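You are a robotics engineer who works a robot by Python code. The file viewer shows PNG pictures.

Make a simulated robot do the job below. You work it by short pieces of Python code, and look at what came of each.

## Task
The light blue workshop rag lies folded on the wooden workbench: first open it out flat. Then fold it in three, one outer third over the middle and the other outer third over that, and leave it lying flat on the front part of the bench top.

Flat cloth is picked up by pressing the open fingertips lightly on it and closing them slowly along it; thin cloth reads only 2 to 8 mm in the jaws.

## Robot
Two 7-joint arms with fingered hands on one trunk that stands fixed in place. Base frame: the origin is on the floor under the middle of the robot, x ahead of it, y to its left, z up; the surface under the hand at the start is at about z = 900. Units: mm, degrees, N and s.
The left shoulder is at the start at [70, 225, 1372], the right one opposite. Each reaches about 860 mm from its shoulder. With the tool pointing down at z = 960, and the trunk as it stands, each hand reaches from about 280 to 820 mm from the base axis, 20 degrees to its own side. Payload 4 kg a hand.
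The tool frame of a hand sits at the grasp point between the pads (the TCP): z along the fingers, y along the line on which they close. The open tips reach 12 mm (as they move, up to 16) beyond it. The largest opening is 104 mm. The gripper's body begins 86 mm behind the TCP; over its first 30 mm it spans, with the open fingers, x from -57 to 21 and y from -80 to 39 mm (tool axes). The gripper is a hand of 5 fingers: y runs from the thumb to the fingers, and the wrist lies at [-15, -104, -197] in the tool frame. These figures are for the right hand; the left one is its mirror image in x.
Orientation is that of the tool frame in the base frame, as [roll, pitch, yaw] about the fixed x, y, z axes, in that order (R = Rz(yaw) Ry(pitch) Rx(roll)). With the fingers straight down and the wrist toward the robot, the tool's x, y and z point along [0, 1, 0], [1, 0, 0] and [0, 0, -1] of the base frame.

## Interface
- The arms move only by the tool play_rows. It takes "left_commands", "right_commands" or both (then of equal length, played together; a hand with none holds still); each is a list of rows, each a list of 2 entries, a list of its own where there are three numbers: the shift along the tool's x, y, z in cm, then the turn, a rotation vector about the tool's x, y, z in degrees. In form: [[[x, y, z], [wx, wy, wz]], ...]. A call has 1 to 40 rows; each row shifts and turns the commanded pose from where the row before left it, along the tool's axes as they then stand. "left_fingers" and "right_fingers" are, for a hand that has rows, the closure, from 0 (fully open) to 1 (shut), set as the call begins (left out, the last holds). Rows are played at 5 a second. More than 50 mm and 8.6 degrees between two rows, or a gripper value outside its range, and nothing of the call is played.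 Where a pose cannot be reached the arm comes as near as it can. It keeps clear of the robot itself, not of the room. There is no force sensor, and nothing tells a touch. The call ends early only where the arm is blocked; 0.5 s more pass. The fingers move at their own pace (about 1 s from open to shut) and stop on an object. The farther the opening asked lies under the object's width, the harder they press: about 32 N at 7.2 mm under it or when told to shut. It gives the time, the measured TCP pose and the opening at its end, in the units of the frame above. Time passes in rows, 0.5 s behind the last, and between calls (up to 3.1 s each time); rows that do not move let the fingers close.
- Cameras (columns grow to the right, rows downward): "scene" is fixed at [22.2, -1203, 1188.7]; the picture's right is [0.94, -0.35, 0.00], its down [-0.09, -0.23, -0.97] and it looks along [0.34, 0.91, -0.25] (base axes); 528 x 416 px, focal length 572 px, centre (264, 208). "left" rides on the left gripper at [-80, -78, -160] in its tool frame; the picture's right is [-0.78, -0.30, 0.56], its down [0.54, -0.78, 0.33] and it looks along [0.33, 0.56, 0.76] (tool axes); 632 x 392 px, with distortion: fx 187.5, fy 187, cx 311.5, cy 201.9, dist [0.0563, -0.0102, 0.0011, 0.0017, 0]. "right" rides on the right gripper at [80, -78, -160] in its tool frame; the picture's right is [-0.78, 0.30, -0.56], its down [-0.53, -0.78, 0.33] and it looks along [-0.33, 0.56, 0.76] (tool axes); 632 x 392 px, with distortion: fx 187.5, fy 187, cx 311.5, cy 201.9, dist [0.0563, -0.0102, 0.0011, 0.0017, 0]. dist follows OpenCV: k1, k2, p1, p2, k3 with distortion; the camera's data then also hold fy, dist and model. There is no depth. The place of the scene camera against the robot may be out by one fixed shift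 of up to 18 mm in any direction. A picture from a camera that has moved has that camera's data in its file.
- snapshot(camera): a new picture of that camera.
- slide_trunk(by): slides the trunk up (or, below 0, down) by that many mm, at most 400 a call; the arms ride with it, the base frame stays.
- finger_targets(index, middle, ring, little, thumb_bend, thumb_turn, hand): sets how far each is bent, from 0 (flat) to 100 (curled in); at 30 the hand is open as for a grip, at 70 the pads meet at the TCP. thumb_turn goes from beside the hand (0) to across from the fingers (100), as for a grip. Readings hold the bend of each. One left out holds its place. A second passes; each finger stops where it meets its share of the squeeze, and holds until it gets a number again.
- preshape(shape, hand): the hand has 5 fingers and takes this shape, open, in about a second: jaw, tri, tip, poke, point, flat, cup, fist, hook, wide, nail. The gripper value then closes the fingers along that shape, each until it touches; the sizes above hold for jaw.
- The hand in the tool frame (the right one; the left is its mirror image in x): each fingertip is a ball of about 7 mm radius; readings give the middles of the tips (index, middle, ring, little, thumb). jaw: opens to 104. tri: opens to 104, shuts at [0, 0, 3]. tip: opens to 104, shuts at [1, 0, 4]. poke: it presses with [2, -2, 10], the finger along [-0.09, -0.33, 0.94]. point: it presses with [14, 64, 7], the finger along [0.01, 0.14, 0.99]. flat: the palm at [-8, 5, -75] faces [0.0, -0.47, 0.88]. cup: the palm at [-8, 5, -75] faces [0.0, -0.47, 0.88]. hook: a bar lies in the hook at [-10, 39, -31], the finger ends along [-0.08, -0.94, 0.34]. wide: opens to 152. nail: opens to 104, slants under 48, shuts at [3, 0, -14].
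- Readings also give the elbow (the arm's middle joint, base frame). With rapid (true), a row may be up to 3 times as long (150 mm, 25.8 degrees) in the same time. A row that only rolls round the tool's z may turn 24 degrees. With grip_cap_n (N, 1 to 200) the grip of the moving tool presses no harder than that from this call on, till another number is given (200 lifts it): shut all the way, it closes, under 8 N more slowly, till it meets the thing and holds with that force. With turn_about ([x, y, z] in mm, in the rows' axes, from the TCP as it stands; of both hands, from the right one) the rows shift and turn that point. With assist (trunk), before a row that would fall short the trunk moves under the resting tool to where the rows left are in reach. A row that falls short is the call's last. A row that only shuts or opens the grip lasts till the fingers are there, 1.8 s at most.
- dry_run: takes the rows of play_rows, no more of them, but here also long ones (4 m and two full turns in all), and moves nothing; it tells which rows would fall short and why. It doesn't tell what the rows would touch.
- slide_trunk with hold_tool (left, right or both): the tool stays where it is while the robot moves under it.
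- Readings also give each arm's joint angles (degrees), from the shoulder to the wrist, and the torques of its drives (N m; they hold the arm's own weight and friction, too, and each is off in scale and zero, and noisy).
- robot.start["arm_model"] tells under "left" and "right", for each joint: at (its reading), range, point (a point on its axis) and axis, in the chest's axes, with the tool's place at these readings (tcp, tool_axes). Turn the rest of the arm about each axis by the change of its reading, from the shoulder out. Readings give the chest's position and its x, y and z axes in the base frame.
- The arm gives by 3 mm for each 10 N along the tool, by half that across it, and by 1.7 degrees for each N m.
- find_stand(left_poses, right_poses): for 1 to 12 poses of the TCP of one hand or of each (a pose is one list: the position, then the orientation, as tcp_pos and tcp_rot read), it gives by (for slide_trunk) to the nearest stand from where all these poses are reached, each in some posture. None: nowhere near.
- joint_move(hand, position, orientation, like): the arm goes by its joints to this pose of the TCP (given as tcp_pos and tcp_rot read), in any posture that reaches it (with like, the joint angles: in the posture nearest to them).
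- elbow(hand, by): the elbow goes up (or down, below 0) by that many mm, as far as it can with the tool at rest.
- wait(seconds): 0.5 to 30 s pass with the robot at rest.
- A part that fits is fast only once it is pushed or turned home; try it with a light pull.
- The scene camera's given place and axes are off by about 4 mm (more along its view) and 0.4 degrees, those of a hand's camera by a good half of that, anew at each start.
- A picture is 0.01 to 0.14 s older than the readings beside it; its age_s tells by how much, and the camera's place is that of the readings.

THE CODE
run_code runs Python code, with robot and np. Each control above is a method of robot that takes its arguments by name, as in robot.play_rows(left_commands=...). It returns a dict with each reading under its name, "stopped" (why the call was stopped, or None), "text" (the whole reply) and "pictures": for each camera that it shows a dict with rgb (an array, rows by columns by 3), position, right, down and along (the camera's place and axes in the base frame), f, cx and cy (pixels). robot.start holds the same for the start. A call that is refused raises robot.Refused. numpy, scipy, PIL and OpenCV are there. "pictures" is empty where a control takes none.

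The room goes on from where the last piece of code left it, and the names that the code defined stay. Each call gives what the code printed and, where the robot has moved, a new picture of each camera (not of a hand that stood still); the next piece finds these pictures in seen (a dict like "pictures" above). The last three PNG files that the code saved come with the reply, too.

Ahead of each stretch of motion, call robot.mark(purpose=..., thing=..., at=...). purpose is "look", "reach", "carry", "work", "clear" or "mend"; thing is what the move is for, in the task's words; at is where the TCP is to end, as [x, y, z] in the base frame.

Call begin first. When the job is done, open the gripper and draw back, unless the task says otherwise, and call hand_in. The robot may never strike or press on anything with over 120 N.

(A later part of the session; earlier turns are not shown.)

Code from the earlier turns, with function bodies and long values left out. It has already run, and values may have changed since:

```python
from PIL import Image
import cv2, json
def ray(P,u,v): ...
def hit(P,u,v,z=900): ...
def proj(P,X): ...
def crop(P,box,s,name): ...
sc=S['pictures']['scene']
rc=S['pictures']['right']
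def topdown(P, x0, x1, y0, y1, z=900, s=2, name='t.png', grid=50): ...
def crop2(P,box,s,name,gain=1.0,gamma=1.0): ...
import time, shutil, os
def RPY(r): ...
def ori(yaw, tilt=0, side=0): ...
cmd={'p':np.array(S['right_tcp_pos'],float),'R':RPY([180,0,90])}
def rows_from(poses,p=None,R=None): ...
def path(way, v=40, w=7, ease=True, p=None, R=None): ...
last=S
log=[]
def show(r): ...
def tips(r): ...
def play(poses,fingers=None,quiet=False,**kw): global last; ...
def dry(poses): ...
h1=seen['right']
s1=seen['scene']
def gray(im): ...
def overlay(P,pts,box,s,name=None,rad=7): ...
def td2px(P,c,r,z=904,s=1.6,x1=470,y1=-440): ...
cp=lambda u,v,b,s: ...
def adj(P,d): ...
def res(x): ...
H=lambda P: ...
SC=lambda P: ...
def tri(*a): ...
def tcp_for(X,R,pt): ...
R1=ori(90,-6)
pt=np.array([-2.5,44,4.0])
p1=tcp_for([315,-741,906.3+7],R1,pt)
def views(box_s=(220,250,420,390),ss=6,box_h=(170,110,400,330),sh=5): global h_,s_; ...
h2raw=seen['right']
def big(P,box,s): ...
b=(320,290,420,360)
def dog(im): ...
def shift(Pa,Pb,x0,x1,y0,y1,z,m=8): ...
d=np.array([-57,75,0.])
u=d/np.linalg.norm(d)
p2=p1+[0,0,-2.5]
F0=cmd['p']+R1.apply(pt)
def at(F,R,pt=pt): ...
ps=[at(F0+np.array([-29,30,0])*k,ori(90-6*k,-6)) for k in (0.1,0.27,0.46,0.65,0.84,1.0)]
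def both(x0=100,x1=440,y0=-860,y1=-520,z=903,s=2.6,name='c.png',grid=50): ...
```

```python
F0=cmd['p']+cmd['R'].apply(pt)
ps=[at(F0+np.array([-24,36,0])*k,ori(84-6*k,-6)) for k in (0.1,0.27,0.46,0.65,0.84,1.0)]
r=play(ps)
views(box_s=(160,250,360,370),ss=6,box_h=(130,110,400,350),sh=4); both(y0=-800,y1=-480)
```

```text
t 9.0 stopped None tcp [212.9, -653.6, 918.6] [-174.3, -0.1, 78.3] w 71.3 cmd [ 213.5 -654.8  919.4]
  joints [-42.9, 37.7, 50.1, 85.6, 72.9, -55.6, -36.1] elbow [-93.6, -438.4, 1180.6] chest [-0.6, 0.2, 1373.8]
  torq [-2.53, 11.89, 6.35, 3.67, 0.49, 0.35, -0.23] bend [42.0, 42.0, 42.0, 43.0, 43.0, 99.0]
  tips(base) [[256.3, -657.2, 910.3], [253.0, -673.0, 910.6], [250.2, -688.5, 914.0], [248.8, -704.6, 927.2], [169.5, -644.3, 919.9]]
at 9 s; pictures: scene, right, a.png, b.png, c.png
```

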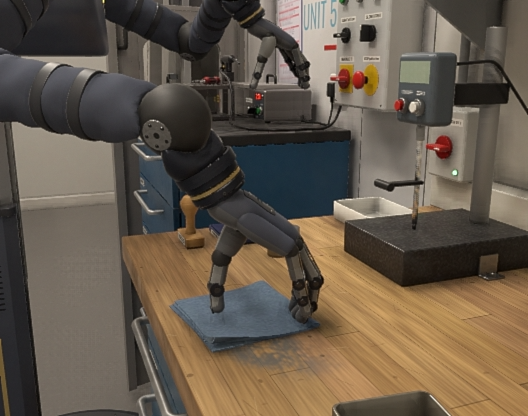

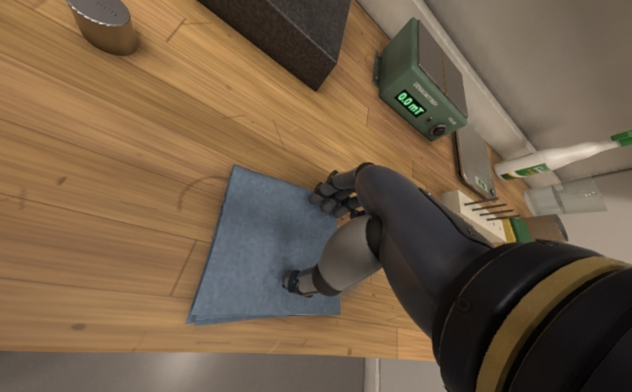

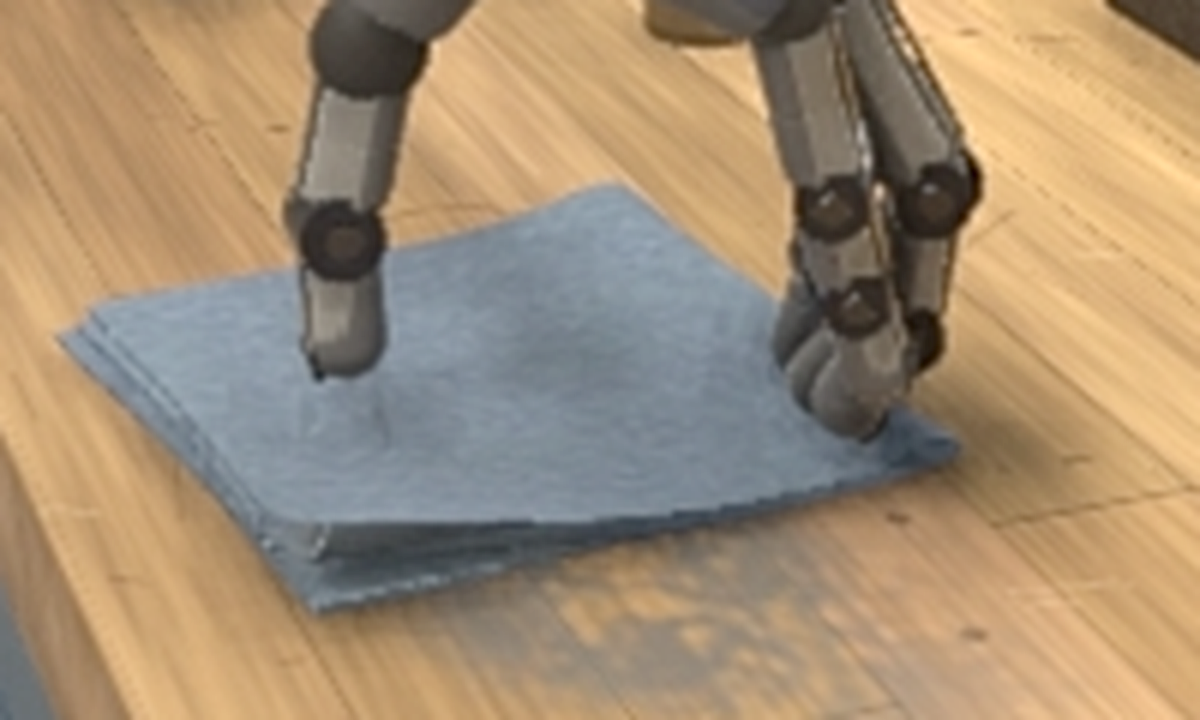

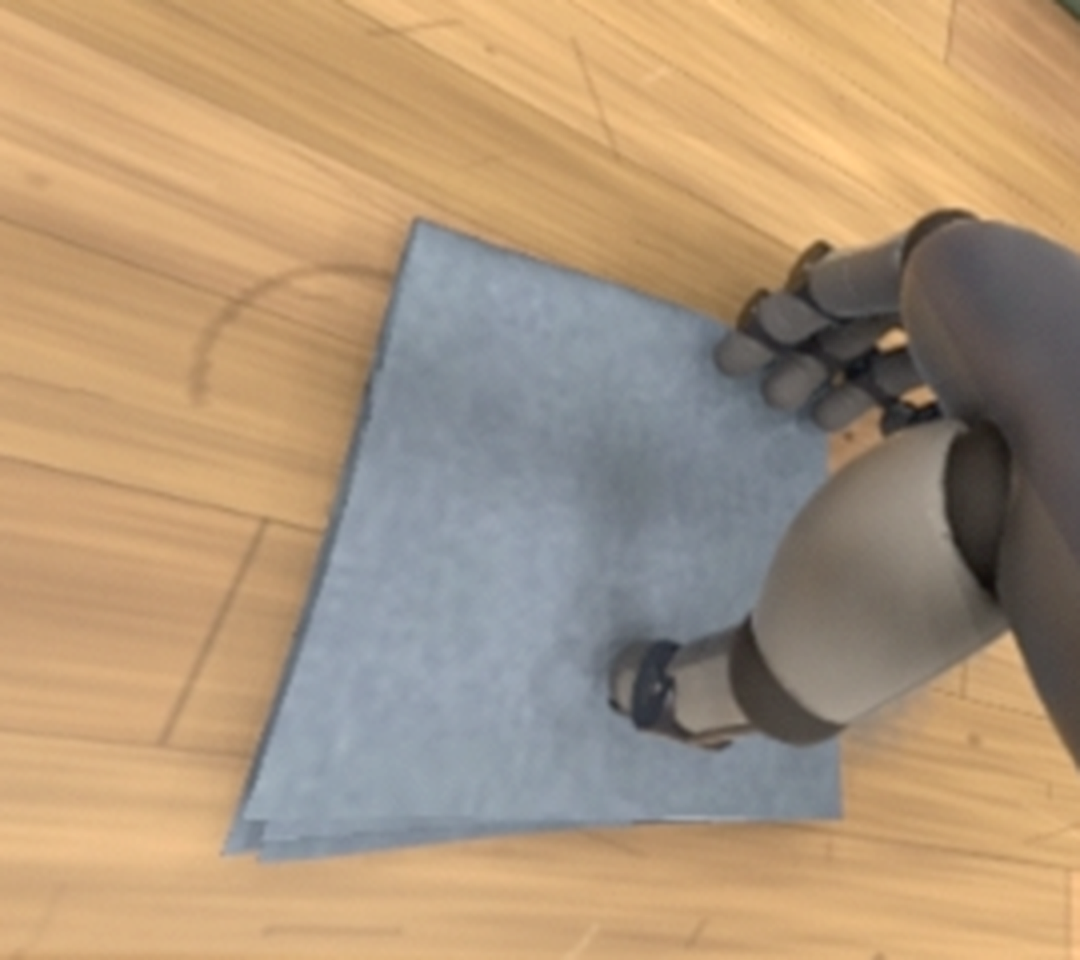

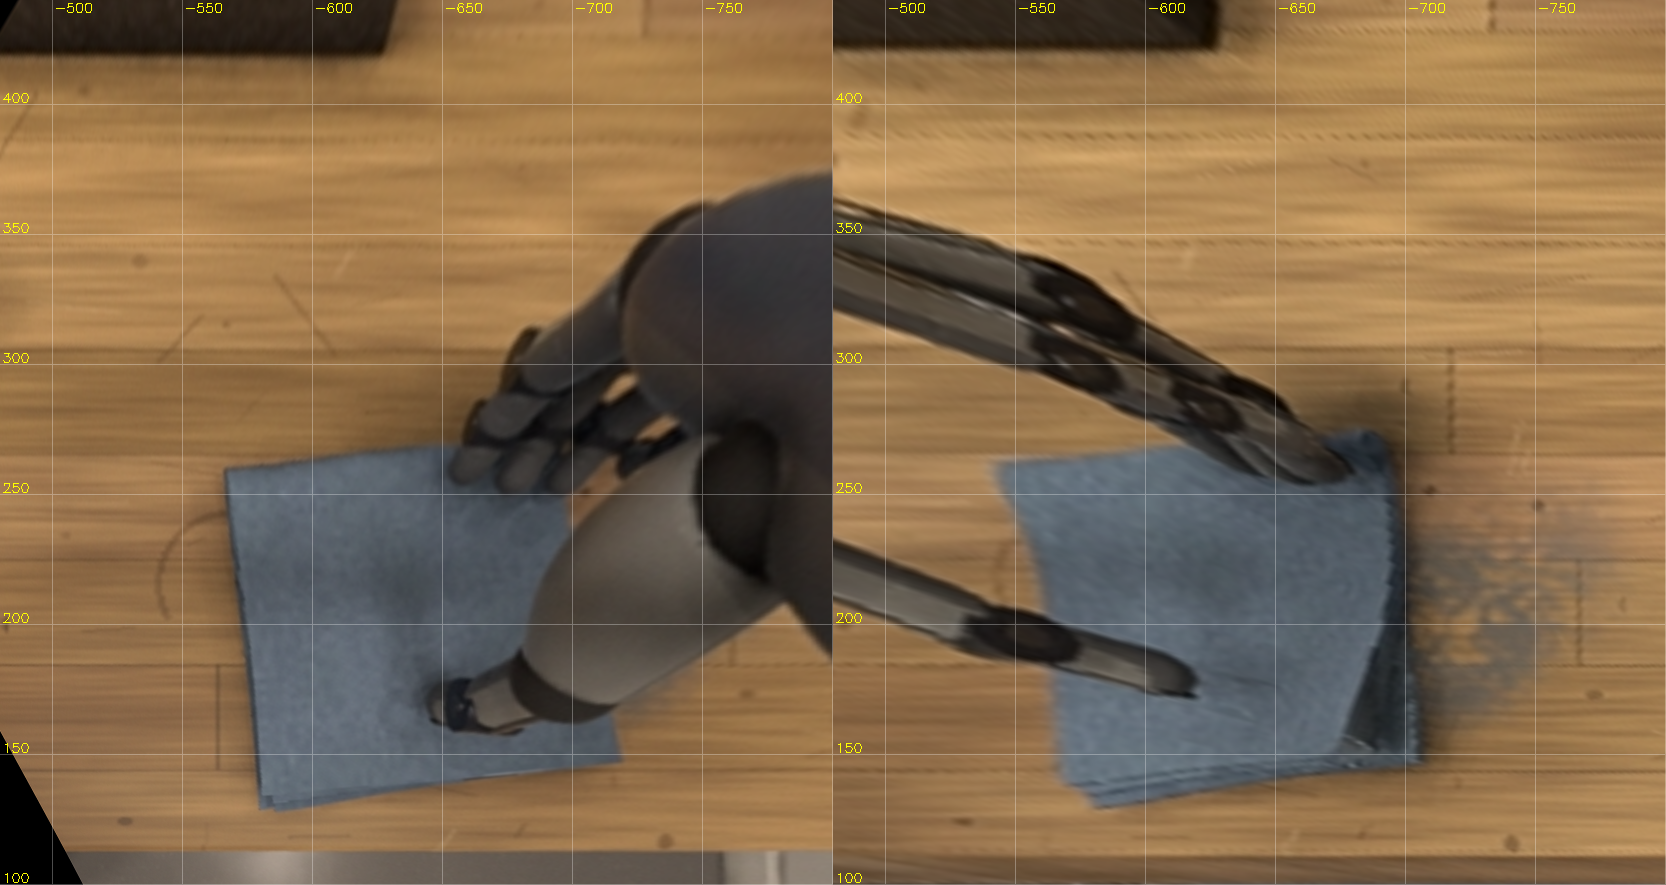

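```python
R2=ori(95.5,1.0)
p3=np.array([170.5,-647.5,915.3])
robot.mark(purpose="reach",thing="top flap of the rag",at=p3.round().tolist())
c0=cmd['p'].copy()
r=play([(c0+[0,0,5],cmd['R']),(c0+[0,0,13],cmd['R'])],quiet=True)
ps=path([((185,-649,936),ori(91,0)),(p3+[0,0,8],R2)],v=18,w=5)+[(p3+[0,0,3],R2),(p3+[0,0,1],R2)]
r=play(ps,fingers=0.70,grip_cap_n=6)
views(box_s=(160,250,340,370),ss=7,box_h=(190,130,400,320),sh=5)
```

```text
t 11.7 stopped None tcp [169.9, -645.4, 915.6] [179.0, 0.0, 95.4] w 32.7 cmd [ 170.5 -647.5  916.3]
  joints [-44.4, 33.4, 56.2, 79.6, 90.1, -62.9, -69.7] elbow [-108.8, -421.3, 1174.8] chest [-0.5, 0.2, 1373.8]
  torq [-4.41, 11.19, 5.86, 4.05, 0.56, 0.24, -0.15] bend [58.0, 58.0, 58.0, 58.0, 57.0, 100.0]
  tips(base) [[192.5, -637.4, 912.2], [193.3, -653.6, 911.7], [195.6, -669.8, 915.7], [198.7, -686.6, 927.7], [145.5, -648.3, 912.0]]
at 12 s; pictures: scene, right, a.png, b.png
```

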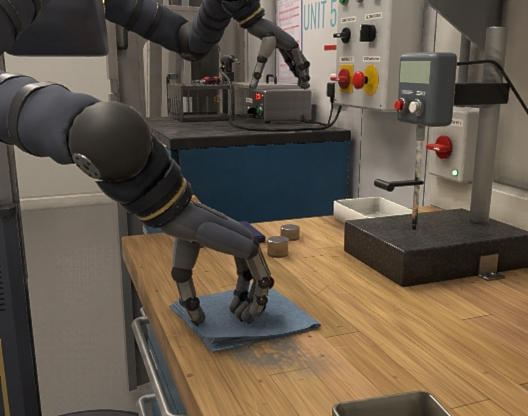

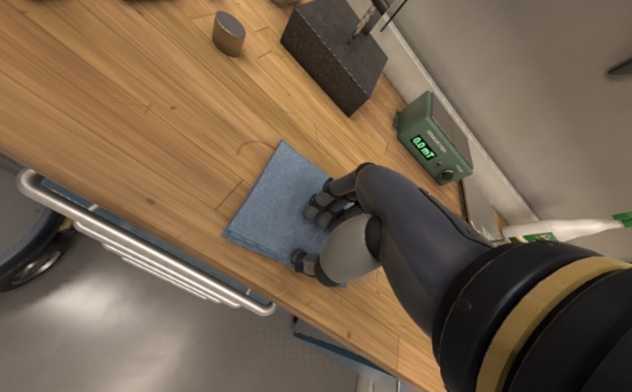

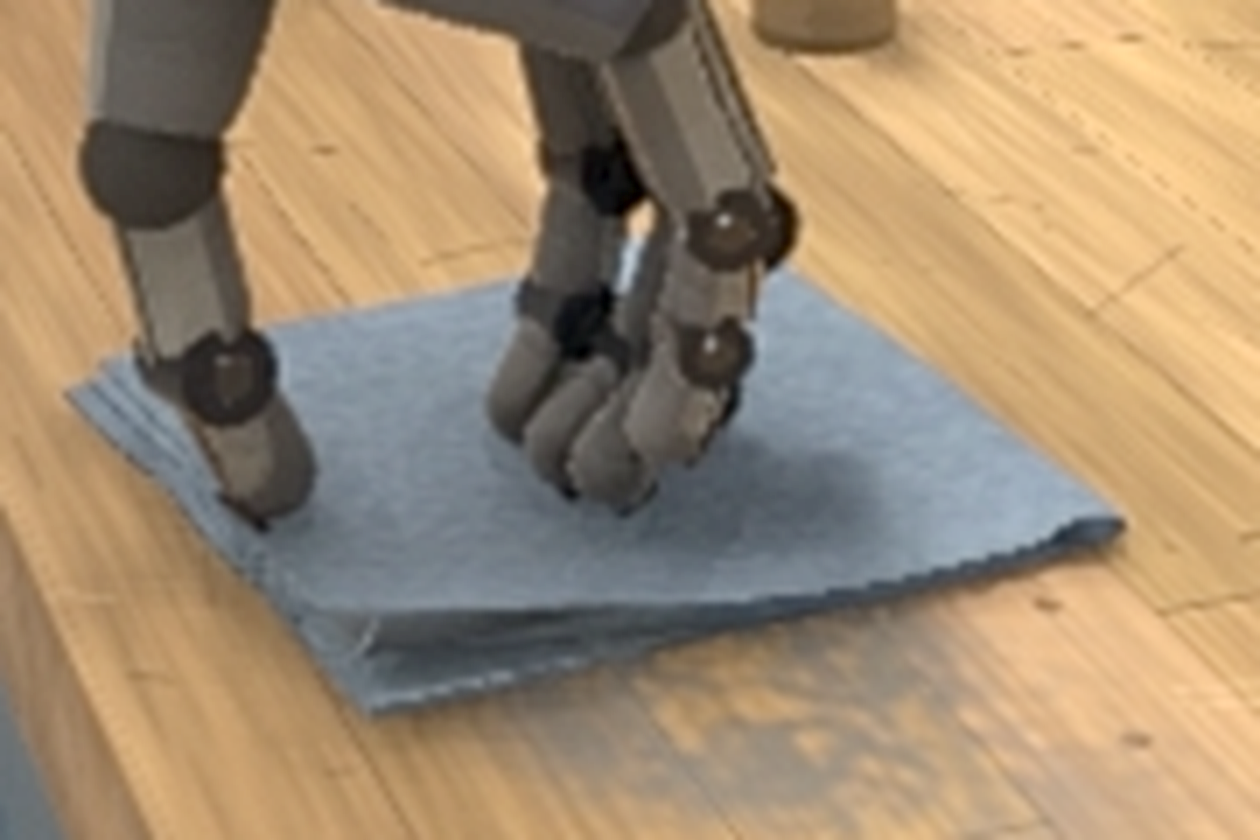

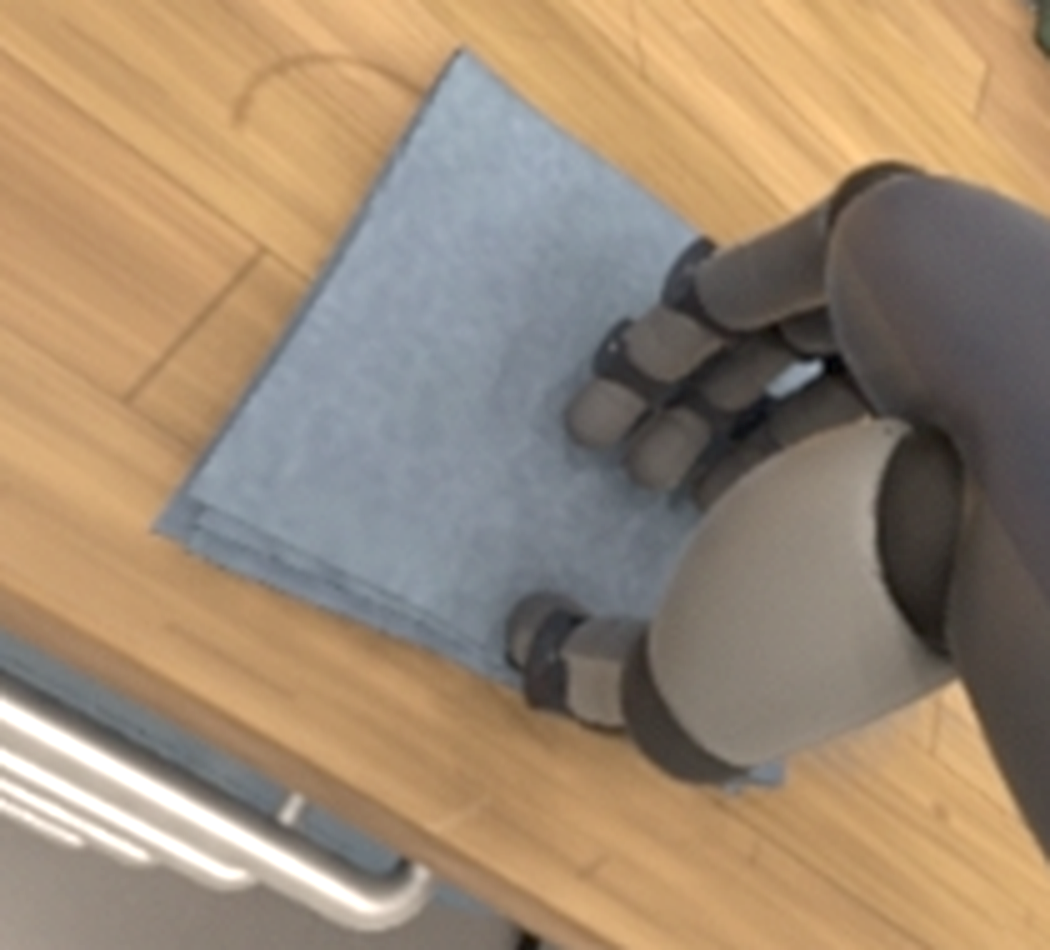

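```python
robot.mark(purpose="work",thing="top flap of the rag",at=[186,-646,915])
ey=R2.apply([0,1,0]); ey[2]=0
r=play([(p3+[0,0,-0.5],R2)],quiet=True)
r=play([(cmd['p']+ey*4.5,R2)],fingers=0.785)
views(box_s=(160,270,340,370),ss=7,box_h=(205,170,365,300),sh=7)
```

```text
t 13.0 stopped None tcp [173.7, -646.5, 914.3] [179.2, 0.1, 95.5] w 24.6 cmd [ 175.  -647.1  914.8]
  joints [-43.9, 33.8, 55.7, 79.5, 89.7, -62.6, -69.2] elbow [-103.3, -422.4, 1176.6] chest [0.1, -0.4, 1372.9]
  torq [-3.41, 10.09, 5.17, 3.42, 0.74, 0.31, -0.25] bend [61.0, 60.0, 63.0, 63.0, 62.0, 100.0]
  tips(base) [[192.3, -638.5, 910.5], [194.4, -655.1, 910.9], [192.8, -671.7, 914.5], [195.9, -686.9, 926.3], [157.6, -648.6, 911.7]]
at 13 s; pictures: scene, right, a.png, b.png
```

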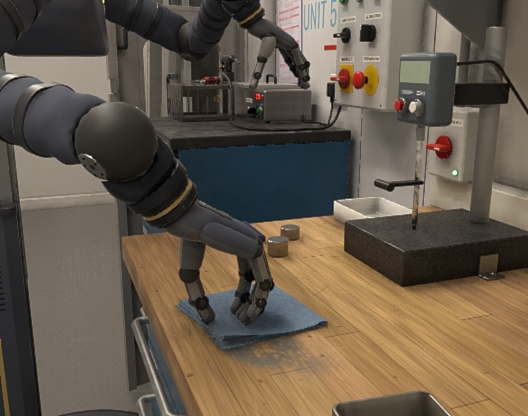

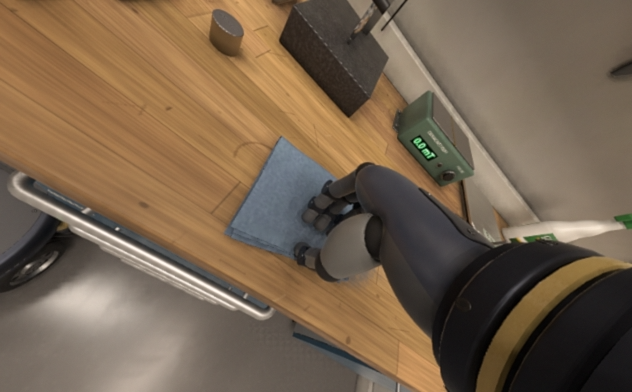

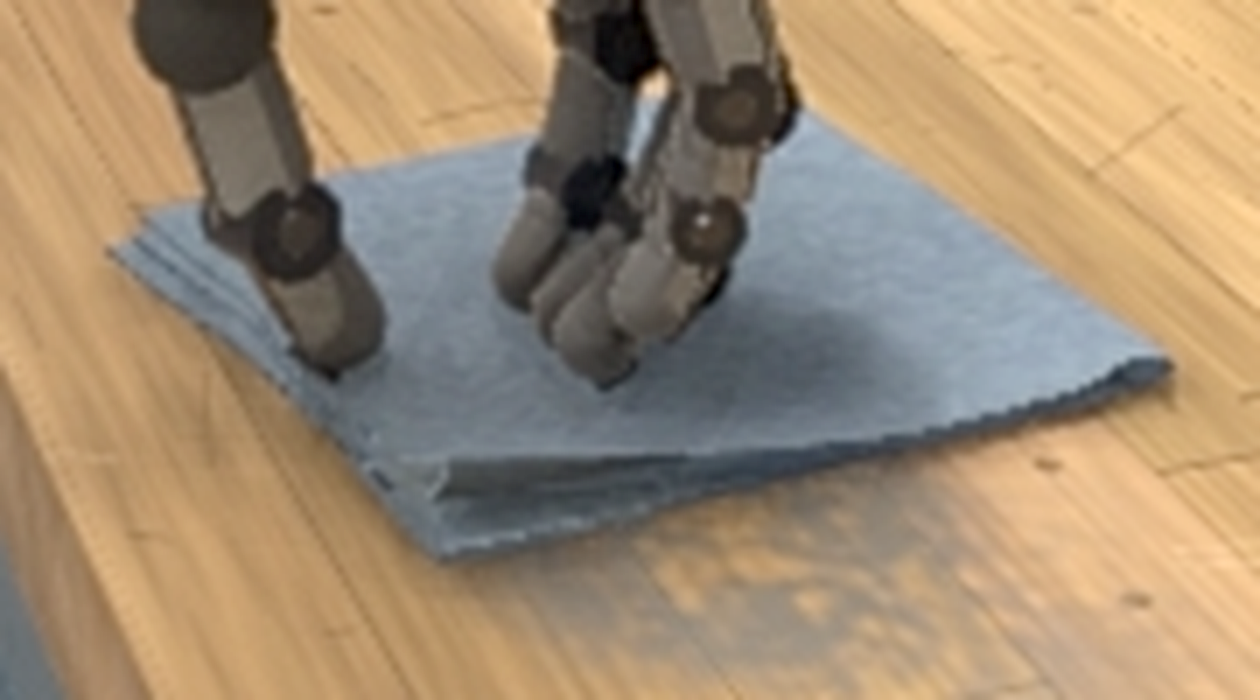

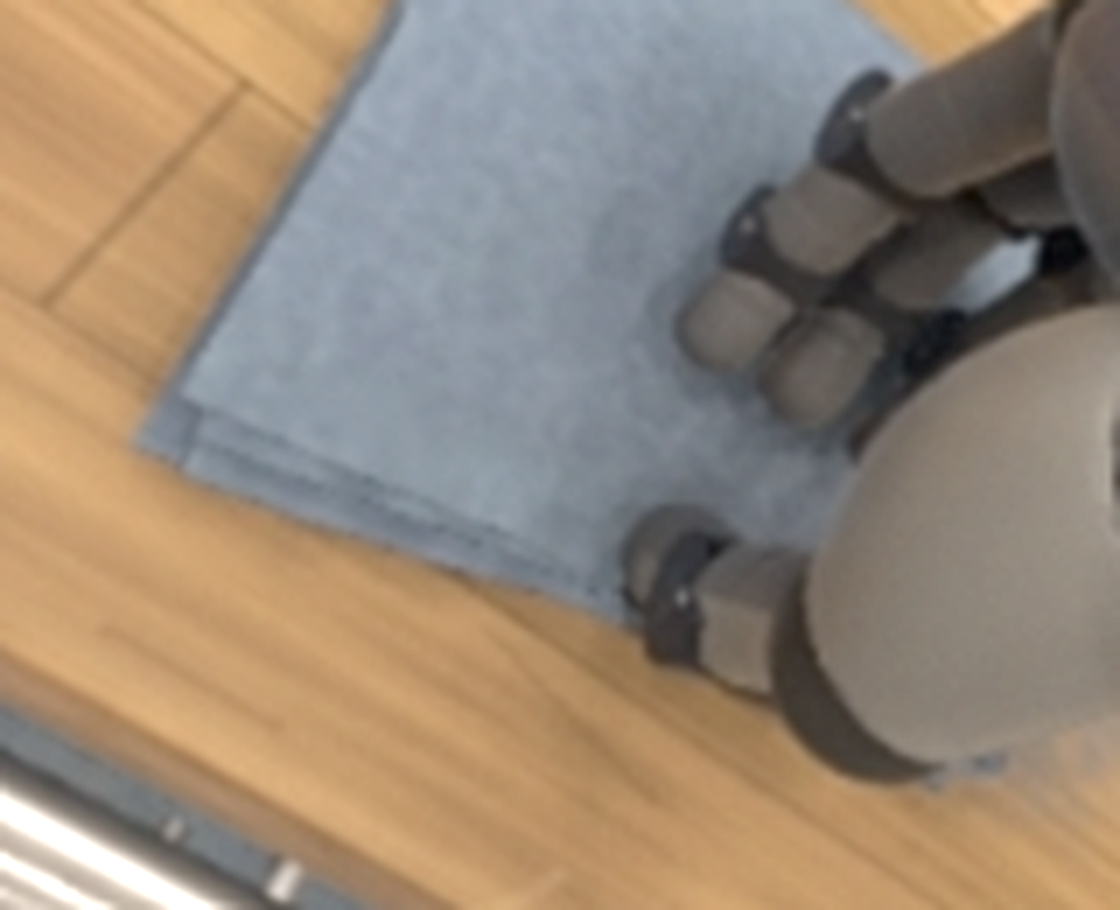

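```python
print([ (i,list(x['pictures'].keys()),x['clock']) for i,x in enumerate(log)])
A_,B_=log[-3]['pictures'],log[-1]['pictures']
def con(P,box,s,lo=50,hi=170):
    im=Image.fromarray(P['rgb']).crop(box); im=np.array(im.resize((im.width*s,im.height*s),Image.LANCZOS)).astype(float)
    return np.clip((im-lo)/(hi-lo)*255,0,255).astype(np.uint8)
b=(165,290,290,355)
Image.fromarray(np.vstack([con(A_['scene'],b,10),con(B_['scene'],b,10)])).save('a.png')
Image.fromarray(np.hstack([topdown(H(P['right']),115,290,-730,-555,z=908,s=5,name=None,grid=20) for P in (A_,B_)])).save('b.png')
for bx in [(145,170,-620,-590),(175,200,-620,-590),(205,235,-620,-585),(235,255,-620,-580),(155,175,-640,-620)]:
    print(bx,shift(H(A_['right']),H(B_['right']),*bx,908,m=13))
```

```text
[(0, [], 2.5), (1, [], 4.2), (2, [], 5.7), (3, [], 7.4), (4, [], 9.0), (5, [], 9.8), (6, [], 11.7), (7, [], 12.4), (8, [], 13.0)]
Traceback (most recent call last):
  File "code16", line 8, in <module>
    Image.fromarray(np.vstack([con(A_['scene'],b,10),con(B_['scene'],b,10)])).save('a.png')
                                   ~~^^^^^^^^^
KeyError: 'scene'
at 13 s; pictures: none, as the robot has not moved
```

```python
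print(sorted(os.listdir('.')))
hist=[(s_,h_,last)]
def views(box_s=(160,250,420,390),ss=5,box_h=(170,110,400,330),sh=5):
    global s_,h_
    s_=SC(robot.snapshot(camera='scene')['pictures']['scene']); h_=H(robot.snapshot(camera='right')['pictures']['right'])
    hist.append((s_,h_,last))
    crop2(s_,box_s,ss,'a.png',1.2,0.8); crop2(h_,box_h,sh,'b.png',1.25,0.8)
Image.fromarray(con(s_,(165,285,295,355),11)).save('a.png')
Image.fromarray(con(h_,(220,190,360,300),9)).save('b.png')
```

```text
['.link', '.mark', '.new', '.shown', 'a.png', 'b.png', 'c.png', 'now.json', 'pics', 'printed.txt']
at 13 s; pictures: a.png, b.png
```

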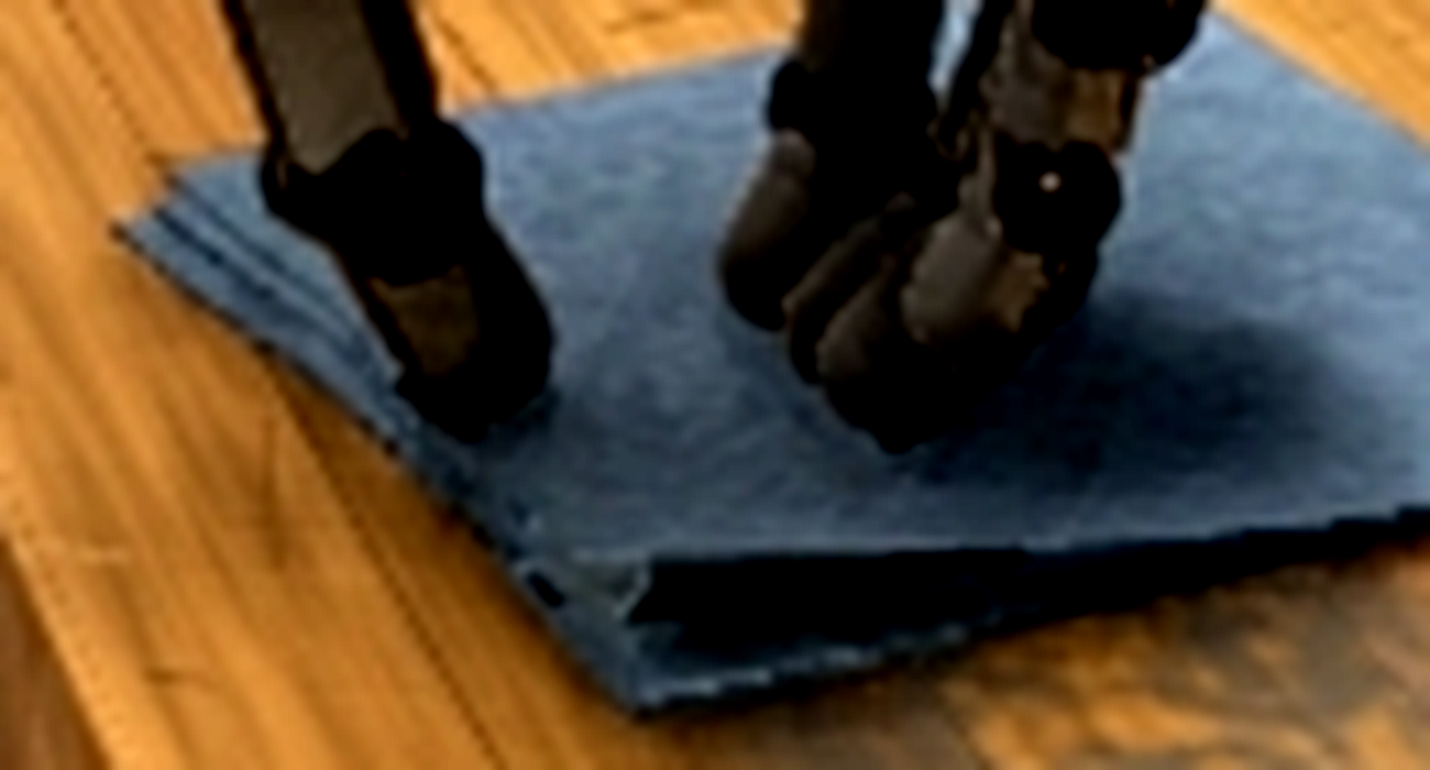

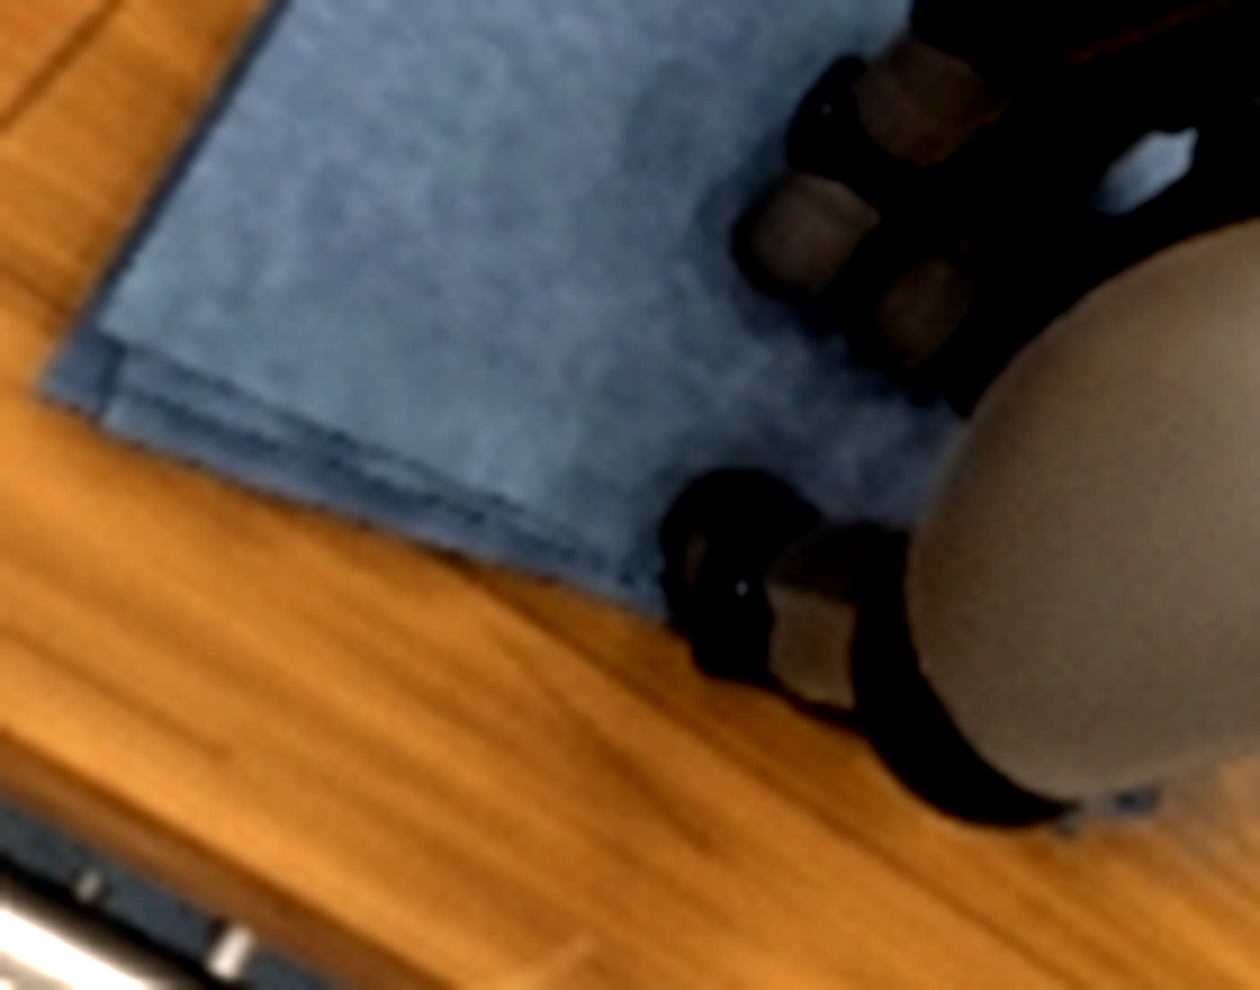

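```python
print(sorted(os.listdir('pics')))
```

```text
['000_left.json', '000_left.png', '000_right.json', '000_right.png', '000_scene.json', '000_scene.png', '001_left.json', '001_left.png', '001_right.json', '001_right.png', '001_scene.json', '001_scene.png', '007_left.json', '007_left.png', '007_right.json', '007_right.png', '007_scene.json', '007_scene.png', '009_left.json', '009_left.png', '009_right.json', '009_right.png', '009_scene.json', '009_scene.png', '011_scene.json', '011_scene.png', '012_right.json', '012_right.png', '013_left.json', '013_left.png', '013_right.json', '013_right.png', '013_scene.json', '013_scene.png', '015_scene.json', '015_scene.png', '016_right.json', '016_right.png', '017_left.json', '017_left.png', '017_right.json', '017_right.png', '017_scene.json', '017_scene.png', '019_scene.json', '019_scene.png', '020_right.json', '020_right.png', '021_left.json', '021_left.png', '021_right.json', '021_right.png', '021_scene.json', '021_scene.png', '023_scene.json', '023_scene.png', '024_right.json', '024_right.png', '025_left.json', '025_left.png', '025_right.json', '025_right.png', '025_scene.json', '025_scene.png', '028_scene.json', '028_scene.png', '029_right.json', '029_right.png', '030_left.json', '030_left.png', '030_right.json', '030_right.png', '030_scene.json', '030_scene.png', '033_scene.json', '033_scene.png', '034_right.json', '034_right.png', '035_left.json', '035_left.png', '035_right.json', '035_right.png', '035_scene.json', '035_scene.png']
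at 13 s; pictures: none, as the robot has not moved
```

```python
print(open('pics/029_right.json').read()[:700])
def loadp(n,base):
    P=dict(base); P['rgb']=np.array(Image.open(f'pics/{n}.png').convert('RGB')); j=json.load(open(f'pics/{n}.json'))
    for k in ('position','right','down','along'):
        if k in j: P[k]=np.array(j[k],float)
    return P
hA=H(loadp('029_right',rc)); sA=SC(loadp('028_scene',sc))
b=(165,285,335,355)
Image.fromarray(np.vstack([big(sA,b,9),big(s_,b,9)])).save('a.png')
Image.fromarray(np.hstack([topdown(P,115,290,-730,-555,z=908,s=5,name=None,grid=20) for P in (hA,h_)])).save('b.png')
for bx in [(145,170,-615,-585),(175,200,-615,-585),(205,235,-615,-585),(230,252,-615,-580),(150,172,-638,-615),(175,200,-628,-608)]:
    print(bx,shift(hA,h_,*bx,908,m=13))
```

```text
{"position": [82.6, -573.5, 1074.3], "right": [0.359, -0.7458, 0.5612], "down": [-0.7164, -0.6056, -0.3464], "along": [0.5982, -0.2777, -0.7517], "f": 187.5, "cx": 311.5, "cy": 201.9, "fy": 187.0, "dist": [0.0563, -0.0102, 0.0011, 0.0017, 0], "model": "radial", "age_s": 0.039}
(145, 170, -615, -585) (0.89, array([ 9.7, -0.3]))
(175, 200, -615, -585) (0.73, array([9.7, 0.7]))
(205, 235, -615, -585) (0.85, array([10. ,  1.3]))
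(230, 252, -615, -580) (0.88, array([10. ,  1.7]))
(150, 172, -638, -615) (0.48, array([10.7, -0.7]))
(175, 200, -628, -608) (0.53, array([-0.7, -1.7]))
at 13 s; pictures: a.png, b.png
```

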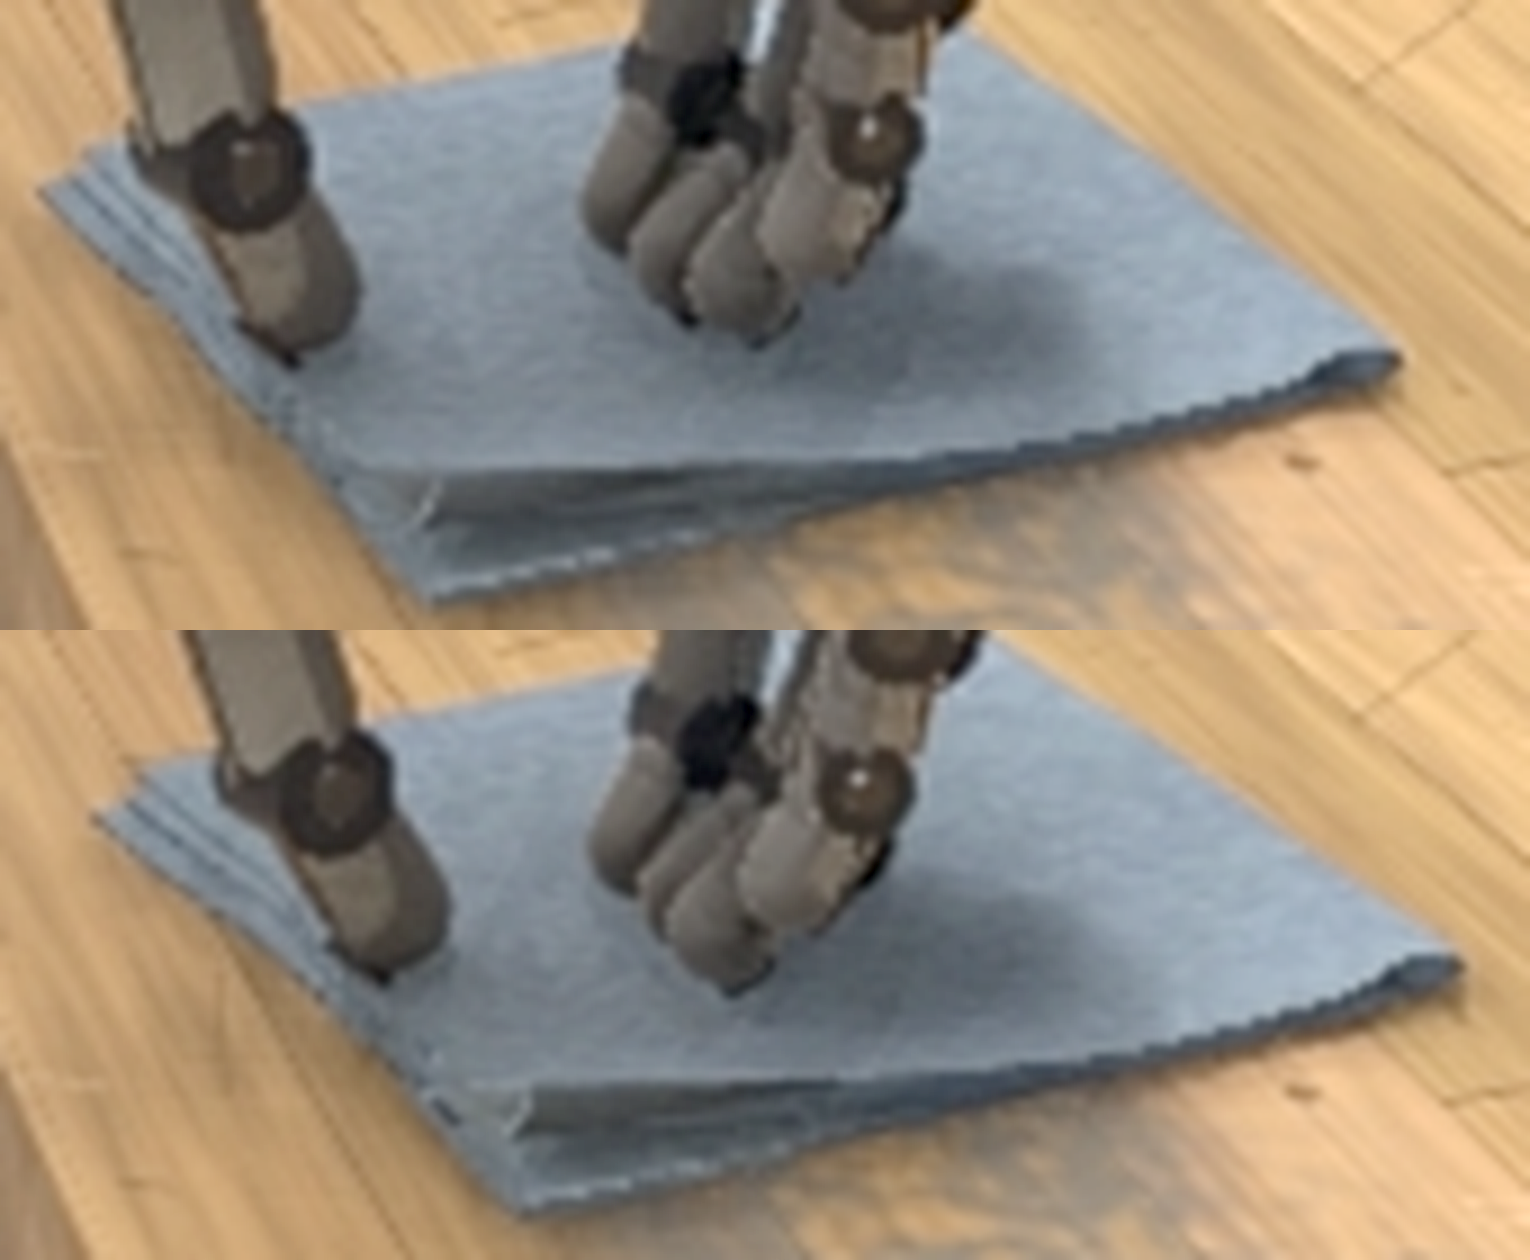

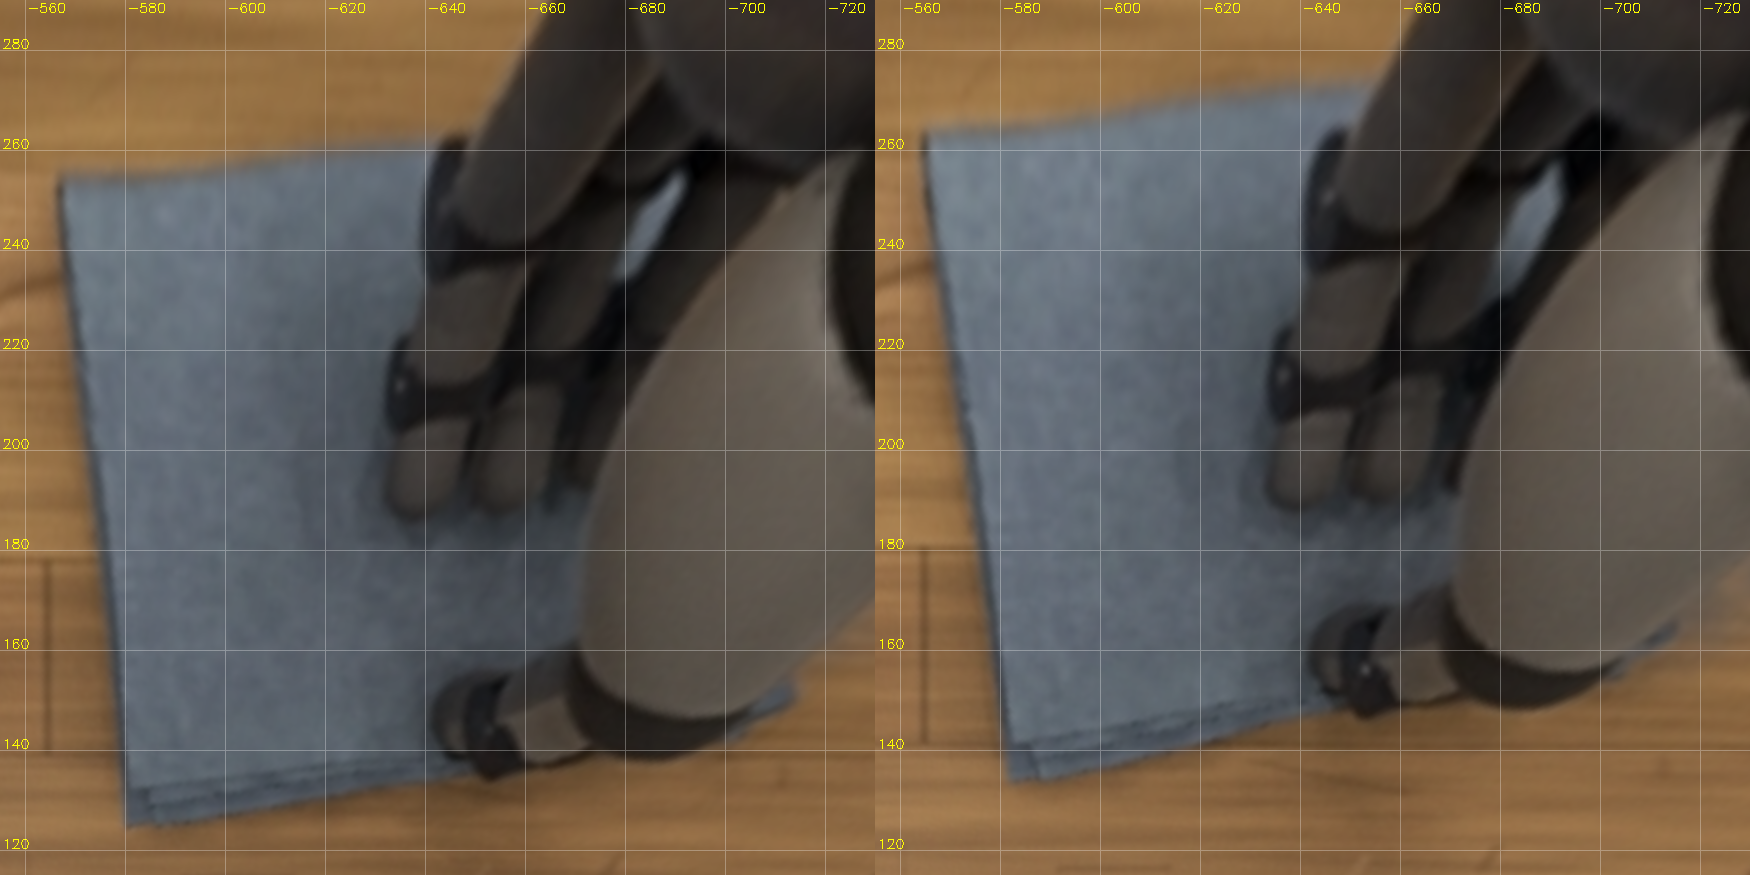

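```python
R3=ori(150,-1,-15)
TH=np.array([0,-24,3.]); IX=np.array([5.7,24,4.])
p4=tcp_for([165,-719,913.5],R3,TH); print(p4,p4+R3.apply(IX),p4+R3.apply([-11,24,4]),p4+R3.apply([-27.5,24,0]))
c0=cmd['p'].copy()
ps0=[(c0+[0,0,4],cmd['R']),(c0+[0,0,11],cmd['R'])]
ps=path([(p4+[0,14,22],ori(135,-1,-11)),(p4+[0,0,18],R3)],v=20,w=7.5,p=ps0[-1][0])
dry(ps0+ps+[(p4,R3)])
dry(ps0+ps+[(p4,R3),((230,-690,1000),ori(125,0,0)),((283,-680,1020),ori(97,0,10)),((350,-672,980),ori(70,0,0)),((385,-668,925),ori(45,0,-15))])
```

```text
[ 176.35102733 -697.78652967  915.97847838] [ 184.43104326 -674.8505295   910.22146191] [ 198.43858261 -682.85068225  914.54308166] [ 211.41550699 -690.17898982  922.67606033]
every row is in reach
right fingertips at the last pose, as now bent (base frame): [[181.0, -678.0, 910.0], [196.0, -686.0, 914.0], [206.0, -697.0, 922.0], [218.0, -701.0, 938.0], [168.0, -712.0, 914.0]]
every row is in reach
right fingertips at the last pose, as now bent (base frame): [[402.0, -677.0, 919.0], [390.0, -689.0, 924.0], [377.0, -696.0, 932.0], [370.0, -706.0, 947.0], [372.0, -655.0, 923.0]]
at 13 s; pictures: scene
```

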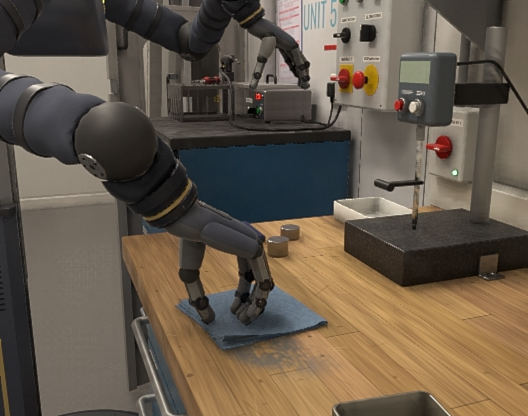

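```python
robot.mark(purpose="mend",thing="raised corner of the rag's top flap",at=p4.round().tolist())
r=play(ps0,quiet=True)
r=play(ps,fingers=0.68)
views(box_s=(165,270,345,370),ss=8,box_h=(210,140,410,320),sh=6)
```

```text
t 16.4 stopped None tcp [174.9, -695.9, 933.4] [-179.0, 15.0, 150.1] w 33.5 cmd [ 176.4 -697.8  934. ]
  joints [-35.2, 51.1, 50.7, 51.8, 98.1, -87.9, -132.0] elbow [-30.9, -489.5, 1206.8] chest [1.0, -0.2, 1373.3]
  torq [-2.27, 15.86, 5.45, 3.3, 0.76, -0.25, -0.13] bend [57.0, 57.0, 57.0, 57.0, 57.0, 100.0]
  tips(base) [[182.0, -673.2, 928.1], [197.3, -681.2, 932.1], [209.4, -688.3, 939.6], [221.6, -692.0, 956.1], [164.4, -718.1, 931.1]]
at 16 s; pictures: scene, right, a.png, b.png
```

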